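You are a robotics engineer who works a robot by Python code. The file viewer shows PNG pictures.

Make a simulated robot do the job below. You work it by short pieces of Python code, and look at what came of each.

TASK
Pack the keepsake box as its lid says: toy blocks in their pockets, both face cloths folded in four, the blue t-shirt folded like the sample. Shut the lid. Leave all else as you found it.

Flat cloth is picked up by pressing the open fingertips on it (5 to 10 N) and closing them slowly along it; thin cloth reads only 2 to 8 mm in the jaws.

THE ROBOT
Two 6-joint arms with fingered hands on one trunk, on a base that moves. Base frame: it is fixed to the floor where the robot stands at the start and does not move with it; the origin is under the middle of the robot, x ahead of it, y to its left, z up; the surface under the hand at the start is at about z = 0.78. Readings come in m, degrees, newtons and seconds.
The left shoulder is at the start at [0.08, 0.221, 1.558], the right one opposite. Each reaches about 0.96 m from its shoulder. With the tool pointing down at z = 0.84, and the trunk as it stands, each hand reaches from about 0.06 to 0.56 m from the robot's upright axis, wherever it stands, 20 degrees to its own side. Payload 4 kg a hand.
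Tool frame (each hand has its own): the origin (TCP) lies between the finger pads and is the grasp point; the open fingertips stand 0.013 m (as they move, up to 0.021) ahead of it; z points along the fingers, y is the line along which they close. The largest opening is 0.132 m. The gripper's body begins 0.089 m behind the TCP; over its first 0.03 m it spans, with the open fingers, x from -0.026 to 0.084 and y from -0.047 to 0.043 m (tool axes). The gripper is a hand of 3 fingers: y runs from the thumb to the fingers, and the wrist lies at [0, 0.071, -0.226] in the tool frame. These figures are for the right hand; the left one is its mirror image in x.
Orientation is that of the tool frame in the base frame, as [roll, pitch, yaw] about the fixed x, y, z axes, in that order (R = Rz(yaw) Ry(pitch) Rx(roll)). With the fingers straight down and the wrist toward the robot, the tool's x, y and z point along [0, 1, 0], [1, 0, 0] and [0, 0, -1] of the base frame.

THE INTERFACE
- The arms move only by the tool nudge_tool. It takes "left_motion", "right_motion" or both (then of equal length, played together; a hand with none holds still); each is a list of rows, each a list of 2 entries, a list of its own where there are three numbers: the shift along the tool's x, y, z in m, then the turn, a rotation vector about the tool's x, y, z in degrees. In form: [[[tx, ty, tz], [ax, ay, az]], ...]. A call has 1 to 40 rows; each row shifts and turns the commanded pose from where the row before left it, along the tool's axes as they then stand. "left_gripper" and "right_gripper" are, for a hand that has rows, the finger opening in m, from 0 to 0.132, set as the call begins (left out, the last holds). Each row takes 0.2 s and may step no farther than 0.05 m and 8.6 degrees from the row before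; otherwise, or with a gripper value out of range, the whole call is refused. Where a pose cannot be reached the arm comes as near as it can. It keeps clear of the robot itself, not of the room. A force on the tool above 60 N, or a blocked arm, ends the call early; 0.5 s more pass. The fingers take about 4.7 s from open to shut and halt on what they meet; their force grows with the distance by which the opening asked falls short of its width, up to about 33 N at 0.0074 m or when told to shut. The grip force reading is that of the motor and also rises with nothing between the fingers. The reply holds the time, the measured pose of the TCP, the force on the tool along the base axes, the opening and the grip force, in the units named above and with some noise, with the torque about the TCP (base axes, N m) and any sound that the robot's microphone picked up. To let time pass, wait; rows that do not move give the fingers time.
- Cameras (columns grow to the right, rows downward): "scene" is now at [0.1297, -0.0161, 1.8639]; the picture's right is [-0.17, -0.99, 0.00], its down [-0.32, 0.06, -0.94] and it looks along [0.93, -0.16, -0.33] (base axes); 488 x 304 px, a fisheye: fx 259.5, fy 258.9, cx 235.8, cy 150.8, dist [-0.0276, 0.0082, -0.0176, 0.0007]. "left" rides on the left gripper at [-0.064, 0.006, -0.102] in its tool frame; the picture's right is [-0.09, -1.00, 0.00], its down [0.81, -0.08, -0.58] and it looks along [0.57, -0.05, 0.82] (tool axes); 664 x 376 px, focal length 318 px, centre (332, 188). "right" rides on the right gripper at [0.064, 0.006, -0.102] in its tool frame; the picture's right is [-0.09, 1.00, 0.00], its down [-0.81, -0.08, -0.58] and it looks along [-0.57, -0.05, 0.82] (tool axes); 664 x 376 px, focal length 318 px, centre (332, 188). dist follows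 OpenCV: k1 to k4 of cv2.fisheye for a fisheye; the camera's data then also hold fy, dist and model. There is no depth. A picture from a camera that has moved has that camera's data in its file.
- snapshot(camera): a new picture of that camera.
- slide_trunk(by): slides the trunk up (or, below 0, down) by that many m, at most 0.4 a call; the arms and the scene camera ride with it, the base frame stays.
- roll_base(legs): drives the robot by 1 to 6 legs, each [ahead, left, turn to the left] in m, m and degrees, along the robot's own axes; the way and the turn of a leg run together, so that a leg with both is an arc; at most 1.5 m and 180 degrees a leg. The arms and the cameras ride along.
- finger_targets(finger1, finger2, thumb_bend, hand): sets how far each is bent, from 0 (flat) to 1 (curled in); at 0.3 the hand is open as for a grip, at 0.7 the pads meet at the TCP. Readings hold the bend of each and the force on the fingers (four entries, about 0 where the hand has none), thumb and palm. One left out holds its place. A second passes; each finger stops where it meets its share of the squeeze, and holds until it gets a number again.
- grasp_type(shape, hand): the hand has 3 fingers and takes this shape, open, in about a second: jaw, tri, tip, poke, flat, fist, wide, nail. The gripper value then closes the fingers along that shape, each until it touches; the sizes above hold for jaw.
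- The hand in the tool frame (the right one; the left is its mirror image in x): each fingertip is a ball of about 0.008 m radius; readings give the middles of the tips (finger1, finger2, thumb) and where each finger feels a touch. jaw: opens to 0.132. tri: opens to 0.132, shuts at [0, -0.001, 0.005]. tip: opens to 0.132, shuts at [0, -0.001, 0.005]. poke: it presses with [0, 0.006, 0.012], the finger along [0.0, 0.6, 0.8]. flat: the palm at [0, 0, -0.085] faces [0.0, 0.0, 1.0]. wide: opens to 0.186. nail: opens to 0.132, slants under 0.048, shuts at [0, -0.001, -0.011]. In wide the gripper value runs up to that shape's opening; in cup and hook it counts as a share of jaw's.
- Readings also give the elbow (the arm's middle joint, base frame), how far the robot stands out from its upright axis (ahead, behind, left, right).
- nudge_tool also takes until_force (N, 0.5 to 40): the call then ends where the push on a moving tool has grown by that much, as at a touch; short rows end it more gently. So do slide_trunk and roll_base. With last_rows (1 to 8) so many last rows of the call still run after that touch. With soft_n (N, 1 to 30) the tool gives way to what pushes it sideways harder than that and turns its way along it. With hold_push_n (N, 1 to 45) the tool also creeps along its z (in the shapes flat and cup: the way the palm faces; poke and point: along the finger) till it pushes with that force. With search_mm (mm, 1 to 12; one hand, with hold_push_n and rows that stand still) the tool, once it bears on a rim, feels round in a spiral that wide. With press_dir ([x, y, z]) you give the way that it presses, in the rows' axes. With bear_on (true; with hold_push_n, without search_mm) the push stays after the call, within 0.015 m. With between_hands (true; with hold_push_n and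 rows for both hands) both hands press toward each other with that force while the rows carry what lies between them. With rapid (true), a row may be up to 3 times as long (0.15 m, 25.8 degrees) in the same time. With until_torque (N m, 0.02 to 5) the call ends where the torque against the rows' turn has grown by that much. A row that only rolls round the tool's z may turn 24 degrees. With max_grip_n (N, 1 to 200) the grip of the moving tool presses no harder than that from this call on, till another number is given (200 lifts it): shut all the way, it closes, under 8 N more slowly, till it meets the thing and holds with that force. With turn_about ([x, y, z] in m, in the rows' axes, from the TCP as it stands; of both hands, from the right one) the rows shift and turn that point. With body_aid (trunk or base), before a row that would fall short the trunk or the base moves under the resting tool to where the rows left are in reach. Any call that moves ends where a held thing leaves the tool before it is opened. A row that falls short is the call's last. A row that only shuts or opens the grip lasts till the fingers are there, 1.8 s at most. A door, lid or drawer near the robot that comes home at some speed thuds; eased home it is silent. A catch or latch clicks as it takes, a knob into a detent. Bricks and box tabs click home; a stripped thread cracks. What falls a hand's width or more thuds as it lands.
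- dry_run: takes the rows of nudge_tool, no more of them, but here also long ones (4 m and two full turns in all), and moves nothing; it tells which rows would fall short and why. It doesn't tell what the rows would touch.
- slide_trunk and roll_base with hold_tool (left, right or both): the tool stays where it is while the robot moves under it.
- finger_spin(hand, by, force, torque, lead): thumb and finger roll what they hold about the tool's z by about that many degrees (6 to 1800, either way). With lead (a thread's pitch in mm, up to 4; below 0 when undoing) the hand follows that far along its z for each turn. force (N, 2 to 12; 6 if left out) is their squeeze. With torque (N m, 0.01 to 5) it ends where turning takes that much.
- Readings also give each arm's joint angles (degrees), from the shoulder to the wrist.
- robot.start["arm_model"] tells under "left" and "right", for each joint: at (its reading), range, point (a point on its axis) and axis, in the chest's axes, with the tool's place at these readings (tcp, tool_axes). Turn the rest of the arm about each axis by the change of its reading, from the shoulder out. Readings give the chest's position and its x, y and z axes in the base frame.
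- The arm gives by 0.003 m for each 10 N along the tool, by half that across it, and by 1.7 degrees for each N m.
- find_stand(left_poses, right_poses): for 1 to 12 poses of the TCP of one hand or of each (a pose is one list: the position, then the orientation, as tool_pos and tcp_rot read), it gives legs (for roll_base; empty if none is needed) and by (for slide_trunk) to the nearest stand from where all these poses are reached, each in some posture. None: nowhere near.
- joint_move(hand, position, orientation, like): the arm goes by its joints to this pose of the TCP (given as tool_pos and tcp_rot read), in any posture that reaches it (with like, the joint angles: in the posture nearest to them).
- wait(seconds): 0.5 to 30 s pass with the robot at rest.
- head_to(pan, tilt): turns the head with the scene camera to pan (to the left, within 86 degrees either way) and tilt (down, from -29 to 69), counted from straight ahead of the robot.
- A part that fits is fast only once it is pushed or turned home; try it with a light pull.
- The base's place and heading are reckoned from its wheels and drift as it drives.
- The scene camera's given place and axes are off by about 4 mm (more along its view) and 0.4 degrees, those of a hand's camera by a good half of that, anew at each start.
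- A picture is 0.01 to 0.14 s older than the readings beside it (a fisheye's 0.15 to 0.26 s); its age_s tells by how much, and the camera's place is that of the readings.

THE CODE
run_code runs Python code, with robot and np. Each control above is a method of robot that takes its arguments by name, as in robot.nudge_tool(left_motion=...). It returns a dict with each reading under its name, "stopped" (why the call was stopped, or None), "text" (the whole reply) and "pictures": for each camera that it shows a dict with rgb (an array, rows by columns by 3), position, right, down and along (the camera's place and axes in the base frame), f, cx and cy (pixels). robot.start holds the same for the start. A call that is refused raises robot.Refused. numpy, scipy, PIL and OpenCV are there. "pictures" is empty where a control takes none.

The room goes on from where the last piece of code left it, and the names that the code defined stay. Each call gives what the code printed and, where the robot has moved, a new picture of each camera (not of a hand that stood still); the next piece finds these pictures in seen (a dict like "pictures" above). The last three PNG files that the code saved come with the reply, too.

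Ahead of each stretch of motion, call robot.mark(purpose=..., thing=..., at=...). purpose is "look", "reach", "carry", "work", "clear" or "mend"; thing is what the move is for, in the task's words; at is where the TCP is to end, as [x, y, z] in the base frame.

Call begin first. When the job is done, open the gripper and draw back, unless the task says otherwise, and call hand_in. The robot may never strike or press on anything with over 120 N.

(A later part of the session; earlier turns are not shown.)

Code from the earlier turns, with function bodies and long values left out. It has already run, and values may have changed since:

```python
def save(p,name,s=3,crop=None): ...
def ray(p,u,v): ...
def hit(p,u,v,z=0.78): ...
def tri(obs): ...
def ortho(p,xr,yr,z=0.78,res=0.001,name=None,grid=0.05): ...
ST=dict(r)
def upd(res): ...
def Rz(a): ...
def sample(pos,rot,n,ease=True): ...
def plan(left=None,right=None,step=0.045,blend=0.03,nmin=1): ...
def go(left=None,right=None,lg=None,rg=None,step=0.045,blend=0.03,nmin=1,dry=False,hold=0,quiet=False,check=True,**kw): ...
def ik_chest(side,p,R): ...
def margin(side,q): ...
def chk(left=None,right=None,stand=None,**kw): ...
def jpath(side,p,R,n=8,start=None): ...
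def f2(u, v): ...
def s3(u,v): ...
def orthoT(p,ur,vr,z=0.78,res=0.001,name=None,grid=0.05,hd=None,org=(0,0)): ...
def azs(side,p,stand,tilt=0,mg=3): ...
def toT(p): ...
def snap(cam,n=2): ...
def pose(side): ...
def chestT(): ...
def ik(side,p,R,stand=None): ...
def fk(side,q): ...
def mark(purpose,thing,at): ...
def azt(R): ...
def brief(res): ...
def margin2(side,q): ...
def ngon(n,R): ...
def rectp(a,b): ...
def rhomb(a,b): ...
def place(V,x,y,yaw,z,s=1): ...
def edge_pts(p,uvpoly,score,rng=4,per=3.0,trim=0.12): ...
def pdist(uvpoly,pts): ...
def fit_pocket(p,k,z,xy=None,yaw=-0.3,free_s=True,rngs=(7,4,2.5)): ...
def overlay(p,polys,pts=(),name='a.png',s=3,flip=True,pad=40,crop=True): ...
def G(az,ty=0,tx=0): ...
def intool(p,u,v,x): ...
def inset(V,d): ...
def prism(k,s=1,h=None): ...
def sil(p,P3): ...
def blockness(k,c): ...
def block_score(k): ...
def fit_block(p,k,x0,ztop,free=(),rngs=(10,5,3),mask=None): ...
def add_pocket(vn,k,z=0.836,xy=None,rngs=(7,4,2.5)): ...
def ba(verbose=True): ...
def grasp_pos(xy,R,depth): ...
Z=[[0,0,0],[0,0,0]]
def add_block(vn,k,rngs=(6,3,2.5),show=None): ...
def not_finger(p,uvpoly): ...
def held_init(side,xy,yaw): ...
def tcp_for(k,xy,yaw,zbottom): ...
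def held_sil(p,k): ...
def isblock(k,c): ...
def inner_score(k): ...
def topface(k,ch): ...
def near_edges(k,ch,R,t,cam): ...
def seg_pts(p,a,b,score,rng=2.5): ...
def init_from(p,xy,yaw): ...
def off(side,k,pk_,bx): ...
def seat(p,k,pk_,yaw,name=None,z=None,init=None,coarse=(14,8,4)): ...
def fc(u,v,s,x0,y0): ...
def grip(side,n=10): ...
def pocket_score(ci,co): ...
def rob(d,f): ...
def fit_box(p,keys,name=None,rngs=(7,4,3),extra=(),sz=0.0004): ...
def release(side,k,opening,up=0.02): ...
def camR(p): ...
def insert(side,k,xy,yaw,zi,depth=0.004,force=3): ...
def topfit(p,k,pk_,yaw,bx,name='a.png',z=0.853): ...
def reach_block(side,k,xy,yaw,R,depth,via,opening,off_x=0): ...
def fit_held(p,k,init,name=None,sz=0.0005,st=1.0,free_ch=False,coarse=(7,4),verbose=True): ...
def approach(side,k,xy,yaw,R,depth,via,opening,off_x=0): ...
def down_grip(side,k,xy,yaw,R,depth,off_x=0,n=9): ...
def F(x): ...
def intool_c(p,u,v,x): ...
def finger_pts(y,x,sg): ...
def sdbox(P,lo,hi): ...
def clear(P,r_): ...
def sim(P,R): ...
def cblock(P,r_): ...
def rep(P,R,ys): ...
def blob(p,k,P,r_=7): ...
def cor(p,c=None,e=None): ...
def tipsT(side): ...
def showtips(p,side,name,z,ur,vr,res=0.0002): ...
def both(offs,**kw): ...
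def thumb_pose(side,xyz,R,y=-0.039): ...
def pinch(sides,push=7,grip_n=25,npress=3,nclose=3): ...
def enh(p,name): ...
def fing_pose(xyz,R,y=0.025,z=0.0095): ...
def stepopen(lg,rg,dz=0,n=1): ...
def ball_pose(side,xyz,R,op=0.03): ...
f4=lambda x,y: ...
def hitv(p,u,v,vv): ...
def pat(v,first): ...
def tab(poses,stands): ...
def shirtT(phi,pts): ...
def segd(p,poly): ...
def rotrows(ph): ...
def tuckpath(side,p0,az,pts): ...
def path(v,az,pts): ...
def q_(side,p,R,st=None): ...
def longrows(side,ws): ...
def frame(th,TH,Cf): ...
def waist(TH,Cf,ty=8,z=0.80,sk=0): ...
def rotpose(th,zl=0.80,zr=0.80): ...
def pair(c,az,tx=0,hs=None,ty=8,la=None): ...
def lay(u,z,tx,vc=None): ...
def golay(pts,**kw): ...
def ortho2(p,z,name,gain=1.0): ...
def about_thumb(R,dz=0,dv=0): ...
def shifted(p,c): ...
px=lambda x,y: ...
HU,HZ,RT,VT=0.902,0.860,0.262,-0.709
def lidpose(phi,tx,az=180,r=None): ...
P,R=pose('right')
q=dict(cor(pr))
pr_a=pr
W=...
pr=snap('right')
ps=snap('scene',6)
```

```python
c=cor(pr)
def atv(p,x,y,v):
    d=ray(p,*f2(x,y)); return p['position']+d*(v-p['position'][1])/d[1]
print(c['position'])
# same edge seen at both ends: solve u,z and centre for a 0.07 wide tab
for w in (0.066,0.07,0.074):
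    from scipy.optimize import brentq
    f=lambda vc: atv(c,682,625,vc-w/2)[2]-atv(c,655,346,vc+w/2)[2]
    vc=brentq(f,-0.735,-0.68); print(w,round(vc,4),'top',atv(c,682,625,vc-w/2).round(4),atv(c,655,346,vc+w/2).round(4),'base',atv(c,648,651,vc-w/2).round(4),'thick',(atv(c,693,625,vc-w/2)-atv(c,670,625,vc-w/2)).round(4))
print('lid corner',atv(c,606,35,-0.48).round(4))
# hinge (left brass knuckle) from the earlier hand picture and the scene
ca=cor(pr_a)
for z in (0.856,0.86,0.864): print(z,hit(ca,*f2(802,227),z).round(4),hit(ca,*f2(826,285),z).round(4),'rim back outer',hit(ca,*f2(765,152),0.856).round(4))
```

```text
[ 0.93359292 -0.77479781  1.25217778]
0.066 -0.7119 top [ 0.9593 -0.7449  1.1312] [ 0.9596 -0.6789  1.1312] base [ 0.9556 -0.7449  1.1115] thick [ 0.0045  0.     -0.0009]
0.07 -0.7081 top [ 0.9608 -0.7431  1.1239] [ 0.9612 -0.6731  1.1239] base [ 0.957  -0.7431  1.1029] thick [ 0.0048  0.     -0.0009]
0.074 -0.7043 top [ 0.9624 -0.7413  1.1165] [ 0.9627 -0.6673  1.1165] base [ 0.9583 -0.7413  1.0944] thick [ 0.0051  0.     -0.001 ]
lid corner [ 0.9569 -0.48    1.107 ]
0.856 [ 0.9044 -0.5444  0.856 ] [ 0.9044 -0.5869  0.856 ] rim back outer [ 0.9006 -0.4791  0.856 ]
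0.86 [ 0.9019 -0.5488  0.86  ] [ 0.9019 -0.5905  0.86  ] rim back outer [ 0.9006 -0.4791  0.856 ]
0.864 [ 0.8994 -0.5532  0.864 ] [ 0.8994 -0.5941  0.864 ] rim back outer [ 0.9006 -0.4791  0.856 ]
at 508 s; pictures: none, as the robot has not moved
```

```python
HU,HZ,RT,VT=0.902,0.859,0.261,-0.709
go(right=[lidpose(102.6,8)],step=0.01,rg=0.028,until_force=4)
res=upd(robot.nudge_tool(right_motion=[Z,Z],right_gripper=0.013,max_grip_n=3)); brief(res); print(tipsT('right').round(4).tolist(),ST['right_finger forces'])
pr=snap('right'); save(pr['rgb'][::-1,::-1],'r0.png',2)
```

```text
t=510.9 stopped=None chest [ 0.122 -0.737  1.422]
 L pos [ 0.5584 -0.4605  0.9708] az,tilt (-139.8, 0.3) F [ 0.4 -0.8  0.4] open 0.0173 grip 0.1 q [1.8, -6.3, 0.0, 129.0, -23.7, -89.5, -148.7]
 R pos [ 0.9582 -0.7088  1.1192] az,tilt (-180.0, 7.9) F [ 0.9 -1.  -0.1] open 0.0283 grip 0.1 q [-20.6, 66.0, 0.0, 35.6, -17.9, -56.6, -155.4]
t=512.6 stopped=None chest [ 0.122 -0.737  1.422]
 L pos [ 0.5584 -0.4605  0.9709] az,tilt (-139.8, 0.3) F [ 0.4 -0.7  0.7] open 0.0173 grip 0.1 q [1.8, -6.3, 0.0, 129.0, -23.7, -89.5, -148.6]
 R pos [ 0.9581 -0.7089  1.1193] az,tilt (-180.0, 7.9) F [ 1.3 -1.2 -0.4] open 0.0125 grip 0.0 q [-20.6, 66.0, 0.0, 35.6, -17.9, -56.7, -155.4]
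[[0.9431, -0.7208, 1.1116], [0.9453, -0.6976, 1.1123], [0.9735, -0.7088, 1.1171]] [0.0, 0.0, 0.0, 0.0, 0.0, 0.0]
at 513 s; pictures: scene, right, r0.png
```

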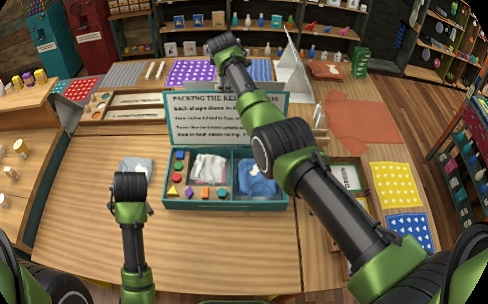

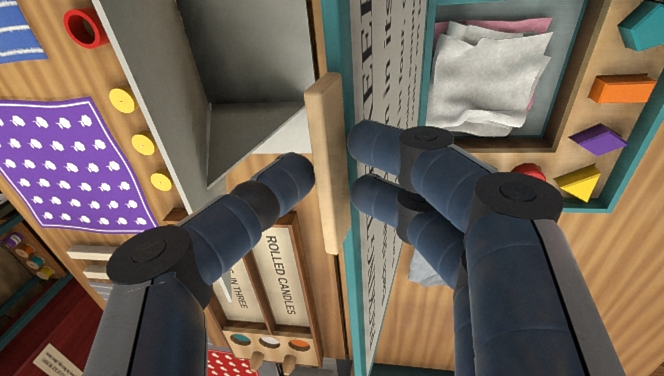

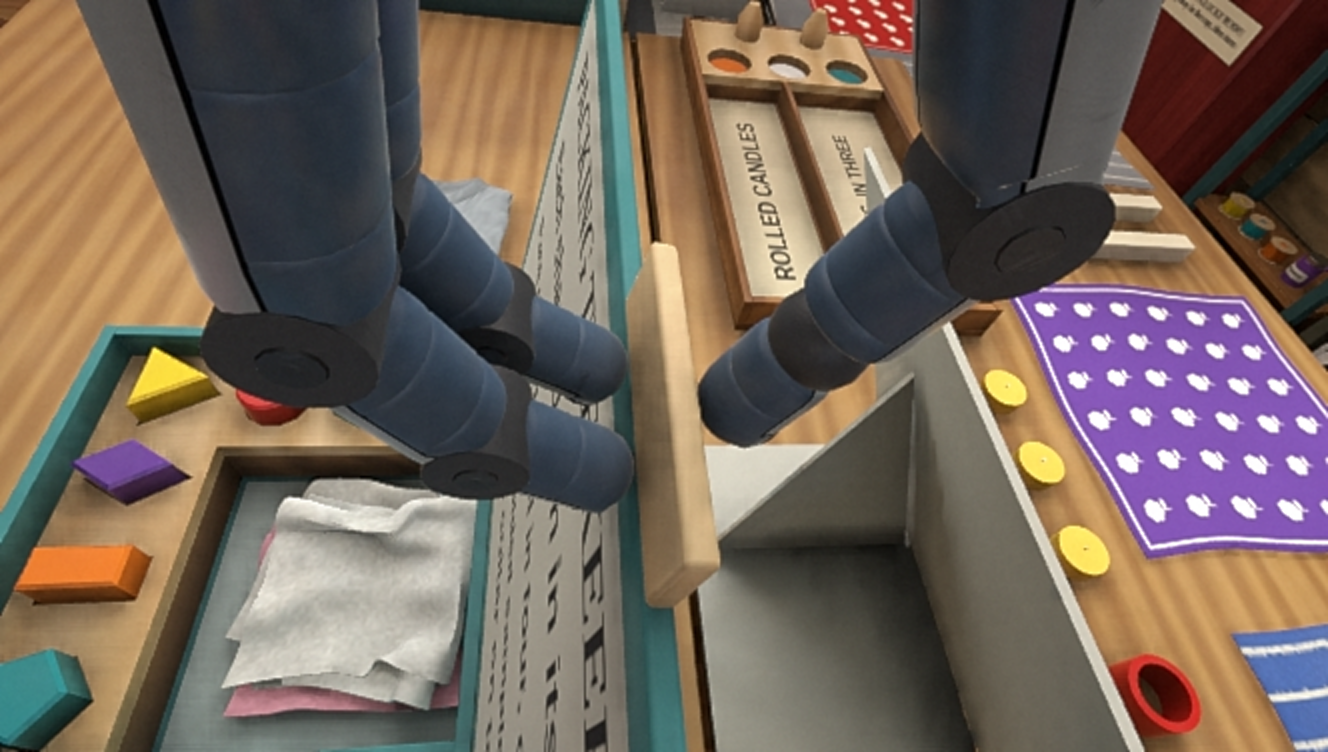

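```python
c2=cor(pr)
for n,a,b in (('top near',(682,625),(702,566)),('top far',(655,346),(664,244)),('base near',(648,651),(660,605))):
    X,e=tri([(c,*f2(*a)),(c2,*f2(*b))]); print(n,X.round(4),np.round(e,4),'r',np.hypot(X[0]-HU,X[2]-HZ).round(4))
txf=lambda phi: 68+(8-68)*phi/102.6
mark('work','lid',[0.637,-0.709,0.861])
W=[lidpose(phi,txf(phi)) for phi in np.linspace(102.6,50,12)[1:]]
res=go(right=W,step=0.013,blend=0.005); print(res['text'].split('left_tool_pos')[0]); print(ST['right_finger forces'])
pr=snap('right'); save(pr['rgb'][::-1,::-1],'r0.png',2)
```

```text
top near [ 0.9609 -0.7428  1.1226] [0.0002 0.0002] r 0.2701
top far [ 0.9606 -0.6747  1.1259] [0.0001 0.0001] r 0.2732
base near [ 0.9559 -0.7445  1.1094] [0.0001 0.0001] r 0.2561
t=517.7 stopped=None chest [ 0.12  -0.738  1.422]
 L pos [ 0.5584 -0.4607  0.971 ] az,tilt (-139.8, 0.3) F [ 0.4 -0.6  0.5] open 0.0173 grip 0.1 q [1.8, -6.1, 0.0, 128.8, -23.7, -89.5, -148.6]
 R pos [ 0.7303 -0.7097  1.0624] az,tilt (-179.7, 38.8) F [-1.7 -0.7 -0.8] open 0.0137 grip 0.1 q [-36.6, 9.6, 0.0, 110.0, -46.4, -53.8, -140.2]
time: 517.7

[0.6, 0.5, 0.0, 0.0, 0.0, 0.0]
at 518 s; pictures: scene, right, r0.png
```

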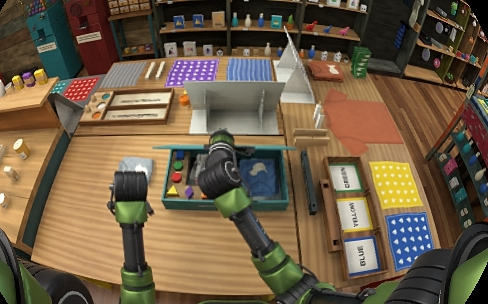

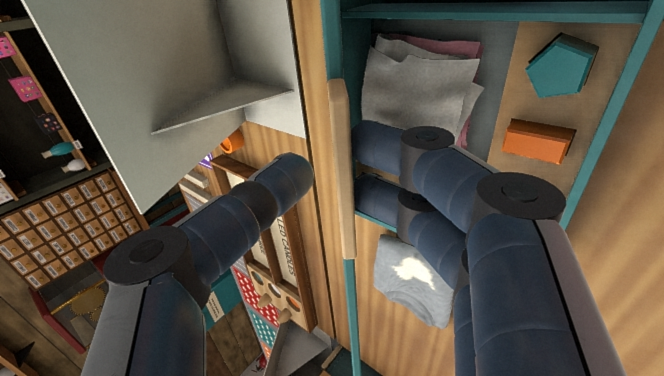

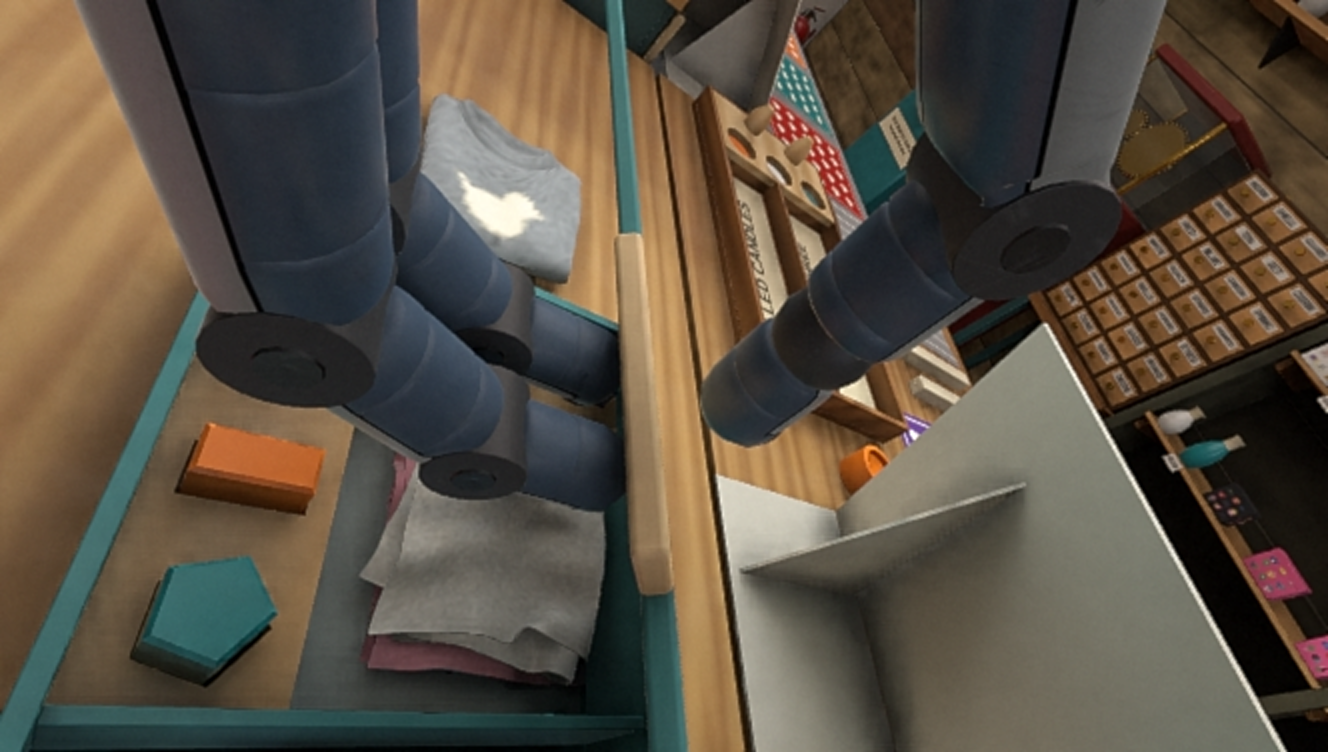

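```python
c3=cor(pr); X=atv(c3,652,552,-0.7435); X2=atv(c3,628,236,-0.6745); print(X.round(4),np.hypot(X[0]-HU,X[2]-HZ),X2.round(4),np.hypot(X2[0]-HU,X2[2]-HZ))
T=tipsT('right'); print('finger r',np.hypot(T[:2,0]-HU,T[:2,2]-HZ))
W=[lidpose(phi,txf(phi),r=0.2595) for phi in np.linspace(50,12,9)[1:]]
res=go(right=W,step=0.013,blend=0.005); print(ST['right_finger forces'])
T=tipsT('right'); print(T.round(4).tolist(),'finger r',np.hypot(T[:2,0]-HU,T[:2,2]-HZ))
pr=snap('right'); save(pr['rgb'][::-1,::-1],'r0.png',2)
```

```text
[ 0.7199 -0.7435  1.068 ] 0.277167892594998 [ 0.7221 -0.6745  1.0654] 0.2738470244169078
finger r [0.26160444 0.26207902]
t=521.4 stopped=None chest [ 0.12  -0.738  1.422]
 L pos [ 0.5584 -0.4609  0.971 ] az,tilt (-139.8, 0.3) F [ 0.5 -0.5  0.6] open 0.0173 grip 0.1 q [1.8, -6.1, 0.0, 128.7, -23.7, -89.5, -148.6]
 R pos [ 0.6448 -0.7085  0.9154] az,tilt (179.7, 61.1) F [-2.4 -1.3 -1.8] open 0.0127 grip 0.0 q [-49.5, -6.5, 0.0, 89.0, -110.1, -52.8, -71.6]
[0.7, 0.7, 0.1, 0.0, 0.0, 0.1]
[[0.6425, -0.7202, 0.9007], [0.6425, -0.697, 0.9008], [0.6565, -0.7082, 0.9272]] finger r [0.26283717 0.26286392]
at 521 s; pictures: scene, right, r0.png
```

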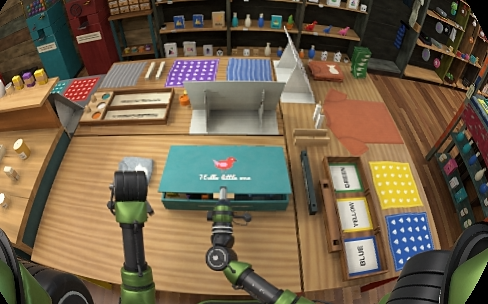

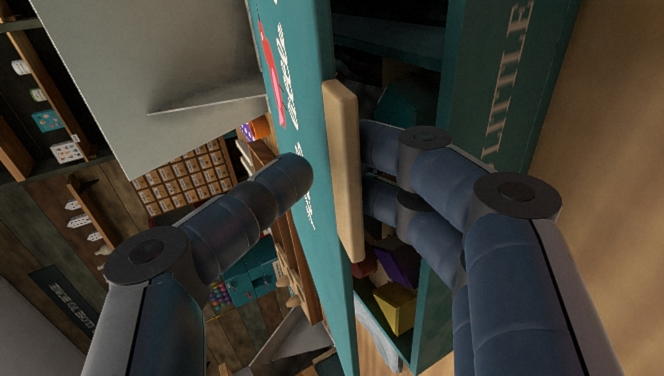

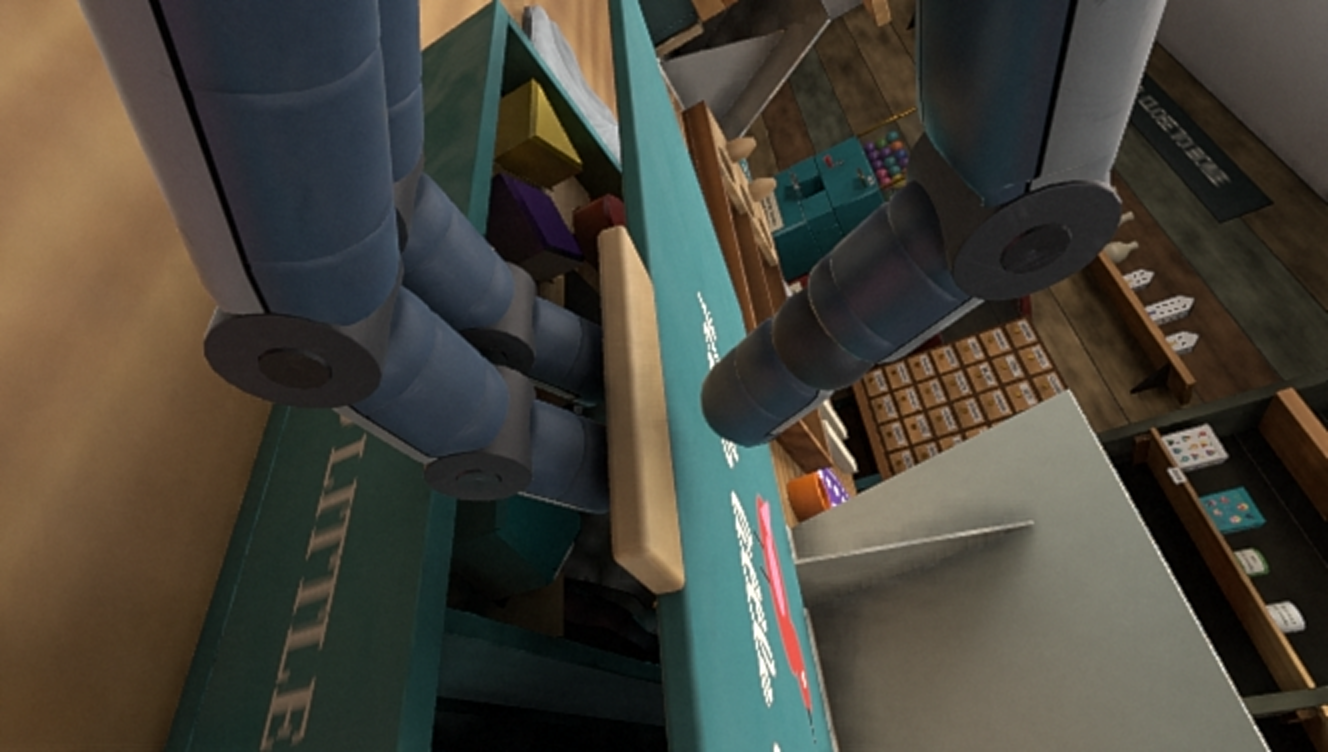

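```python
W=[lidpose(phi,txf(max(phi,0)),r=r) for phi,r in ((9,0.2615),(6,0.263),(3,0.2635),(0,0.2635),(-0.8,0.2635))]
res=go(right=W,step=0.006,blend=0.004,until_force=5); print(res['text'][:200]); print(ST['right_finger forces'],[ (k,v) for k,v in res.items() if 'sound' in k or 'heard' in k])
T=tipsT('right'); print(T.round(4).tolist())
pr=snap('right'); save(pr['rgb'][::-1,::-1],'r0.png',2)
```

```text
t=524.4 stopped=None chest [ 0.119 -0.738  1.422]
 L pos [ 0.5584 -0.4607  0.9709] az,tilt (-139.8, 0.3) F [ 0.3 -1.   0.3] open 0.0173 grip 0.0 q [1.8, -6.1, 0.0, 128.7, -23.7, -89.5, -148.6]
 R pos [ 0.6339 -0.7092  0.8572] az,tilt (-179.4, 67.9) F [-2.4 -0.9 -0.1] open 0.0137 grip 0.1 q [-51.3, -2.9, 0.0, 70.0, -124.9, -64.5, -52.7]
time: 524.4
left_tool_pos: [0.6757, -0.2597, 0.9709]
left_tcp_rot: [179.9, 0.3, -31.3]
left_wrist_force: [0.6, -0.9, 0.3]
left_wrist_torque: [0.14, 0.1, 0.03]
left_opening: 0.0173
left_grip_force: 0.0
[0.1, 0.0, 0.1, 0.0, 0.7, 0.1] []
[[0.6334, -0.7209, 0.8424], [0.6333, -0.6977, 0.8424], [0.6441, -0.7087, 0.8703]]
at 524 s; pictures: scene, right, r0.png
```

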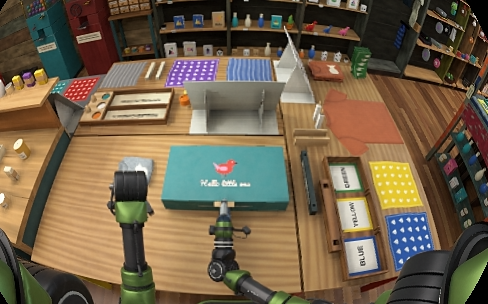

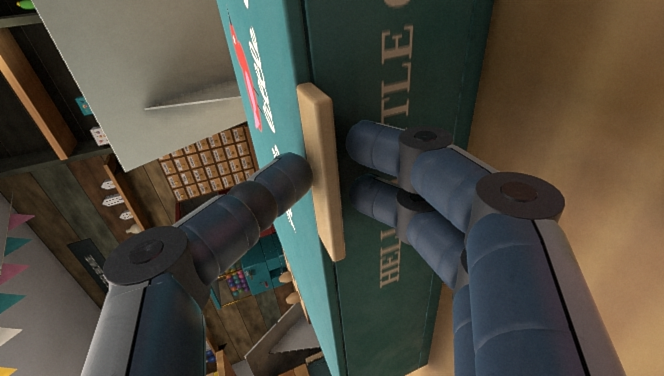

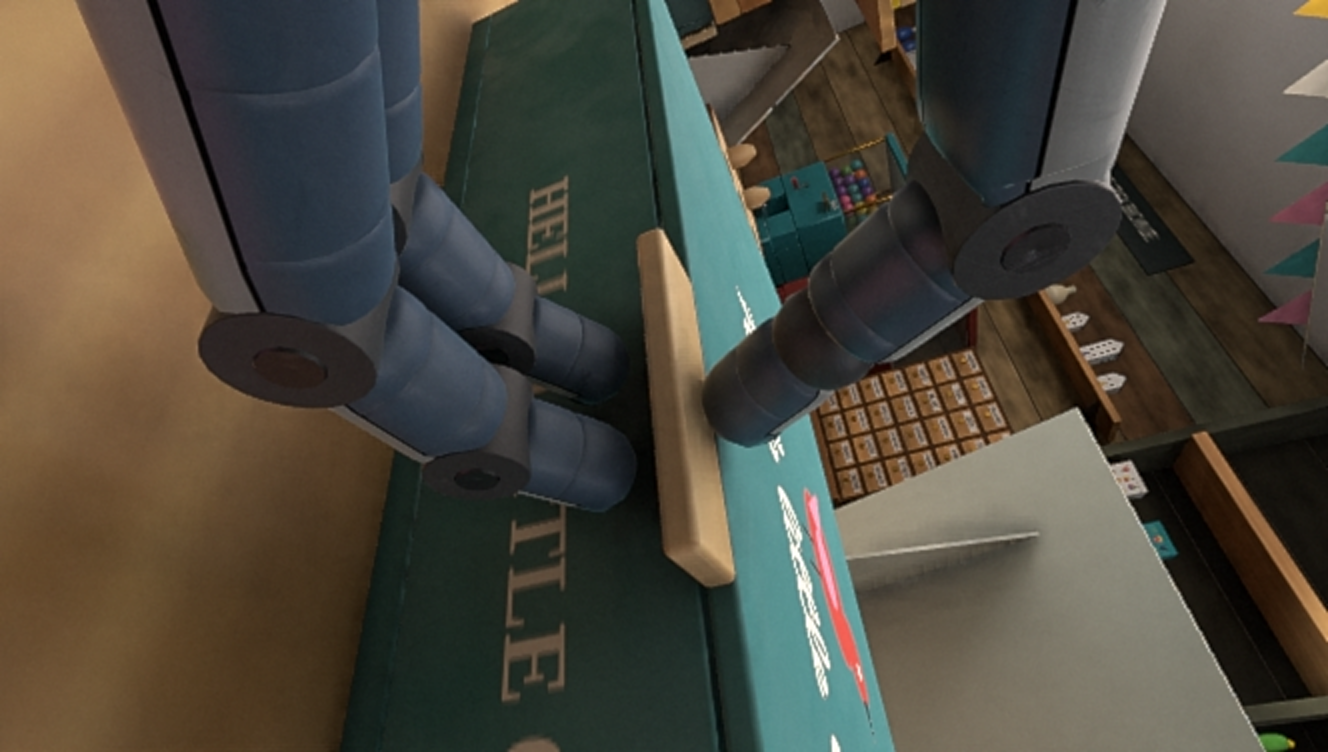

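```python
P,R=pose('right')
mark('clear','lid',[0.53,-0.84,0.98])
go(right=[(P+[-0.004,0,0.003],R),(P+[-0.035,0,0.004],R)],step=0.012,blend=0.002,quiet=True)
PL,RL=pose('left')
go([(np.array([0.53,-0.47,0.985]),RL)],[(np.array([0.57,-0.75,0.90]),G(175,0,52)),(np.array([0.53,-0.87,0.985]),G(150,0,12))],lg=0.085,rg=0.085,step=0.02,blend=0.04,hold=1)
ps=snap('scene',10); save(ps,'s.png',3)
pl=snap('left'); pr=snap('right')
save(np.vstack([pl['rgb'][::-1,::-1],pr['rgb'][::-1,::-1]]),'l.png',1.5)
ortho(cor(ps),(0.56,0.98),(-1.02,-0.16),0.862,0.0007,'o.png',0.05)
```

```text
t=530.5 stopped=None chest [ 0.119 -0.738  1.422]
 L pos [ 0.5304 -0.4709  0.9846] az,tilt (-139.8, 0.3) F [ 0.8 -0.4 -0.4] open 0.0851 grip 0.0 q [-0.1, -9.3, 0.0, 134.3, -24.7, -92.3, -148.2]
 R pos [ 0.5299 -0.8706  0.9845] az,tilt (150.2, 12.0) F [ 0.3 -0.2 -0.6] open 0.0859 grip 0.1 q [-32.3, -12.0, 0.0, 133.0, -44.1, -89.9, -130.6]
at 530 s; pictures: scene, right, left, s.png, l.png, o.png
```

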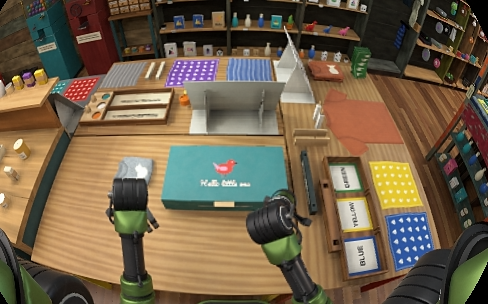

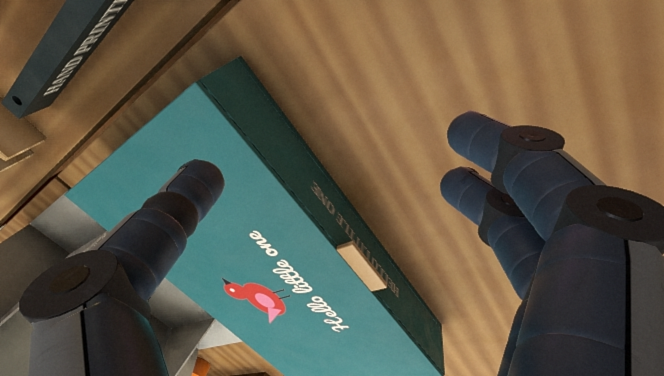

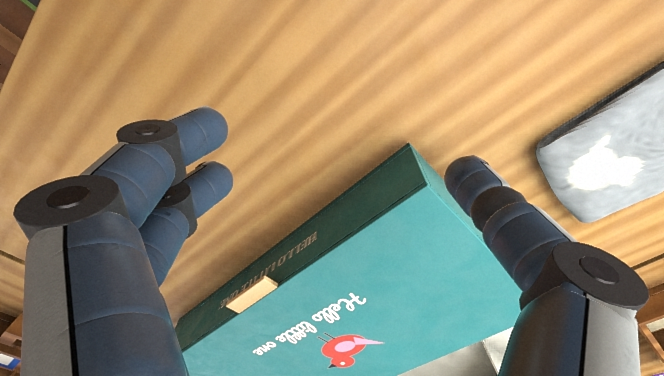

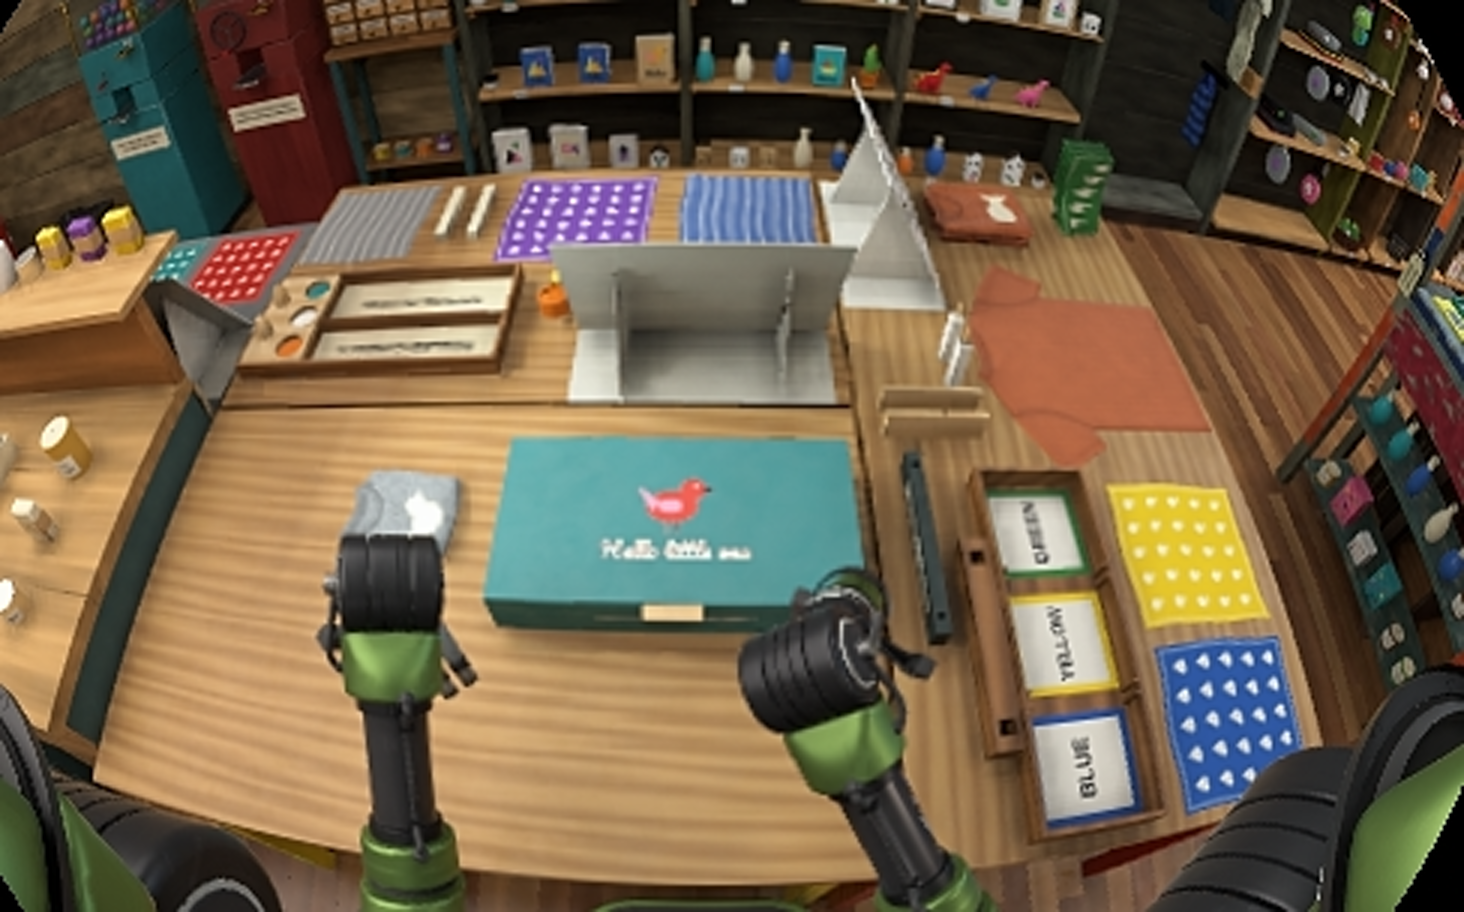

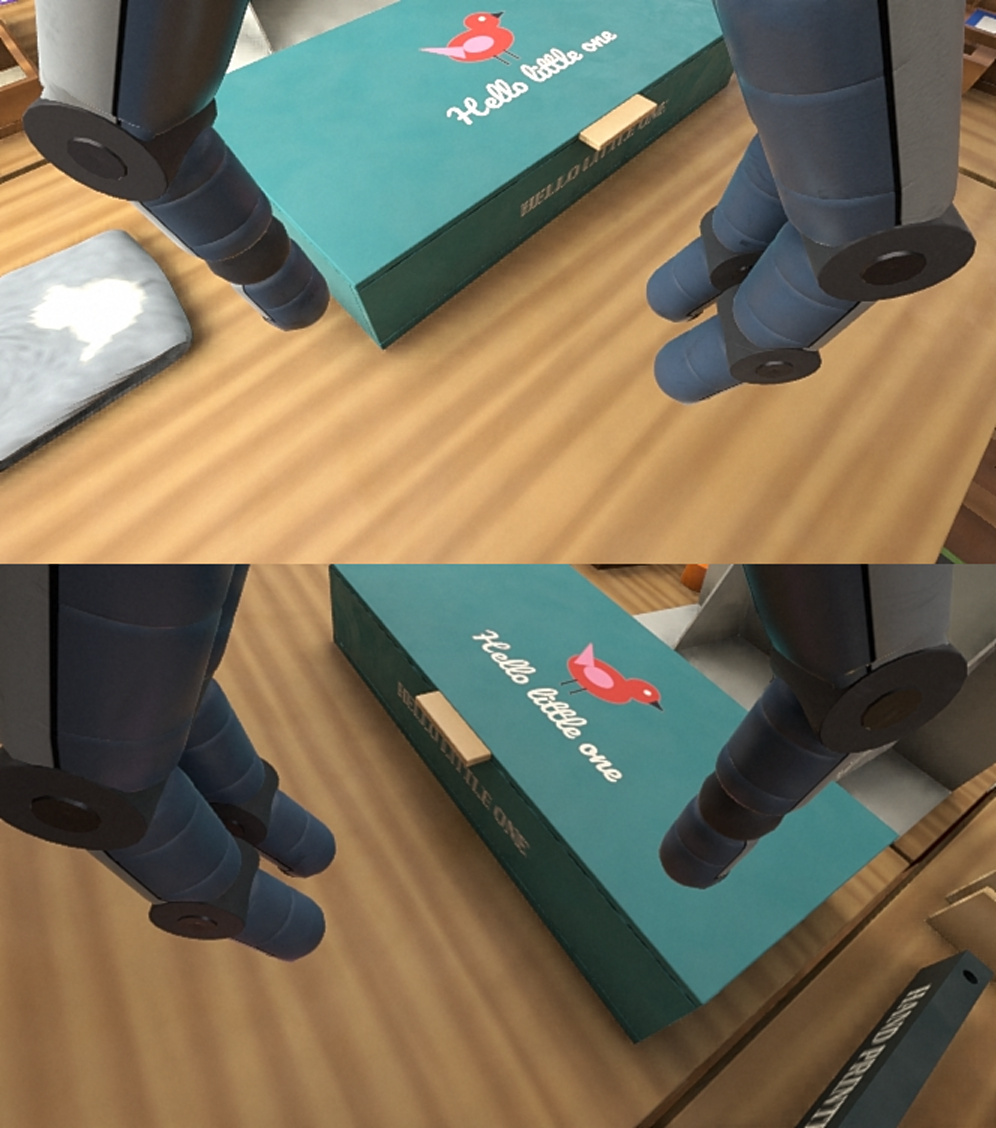

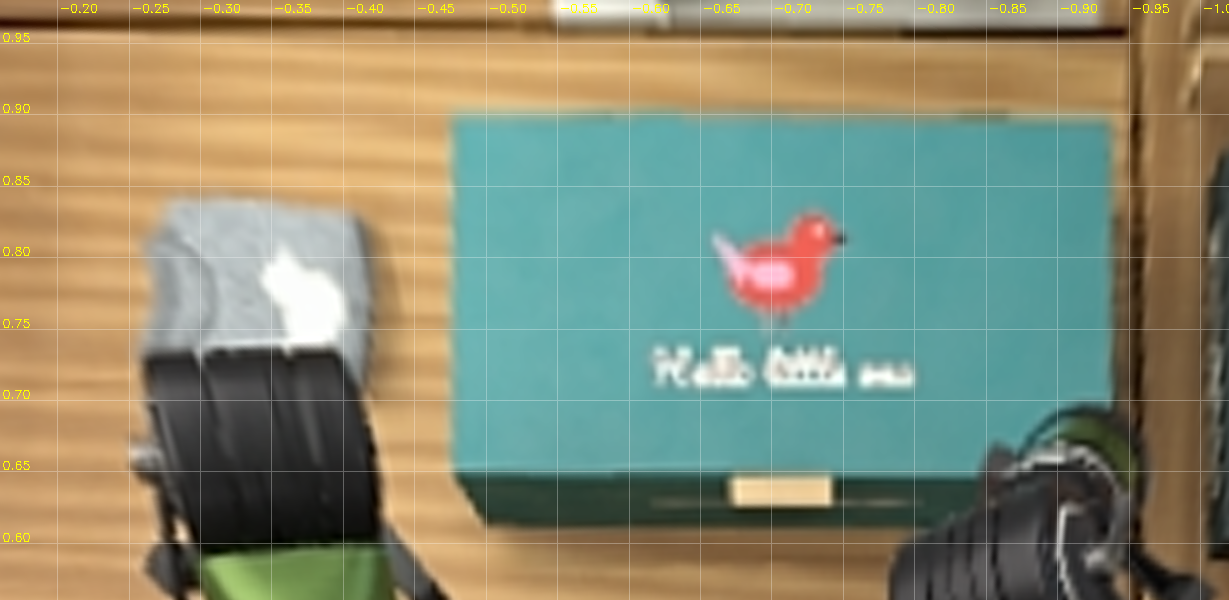

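Request:
hand_in()

```text
Handed in.
```

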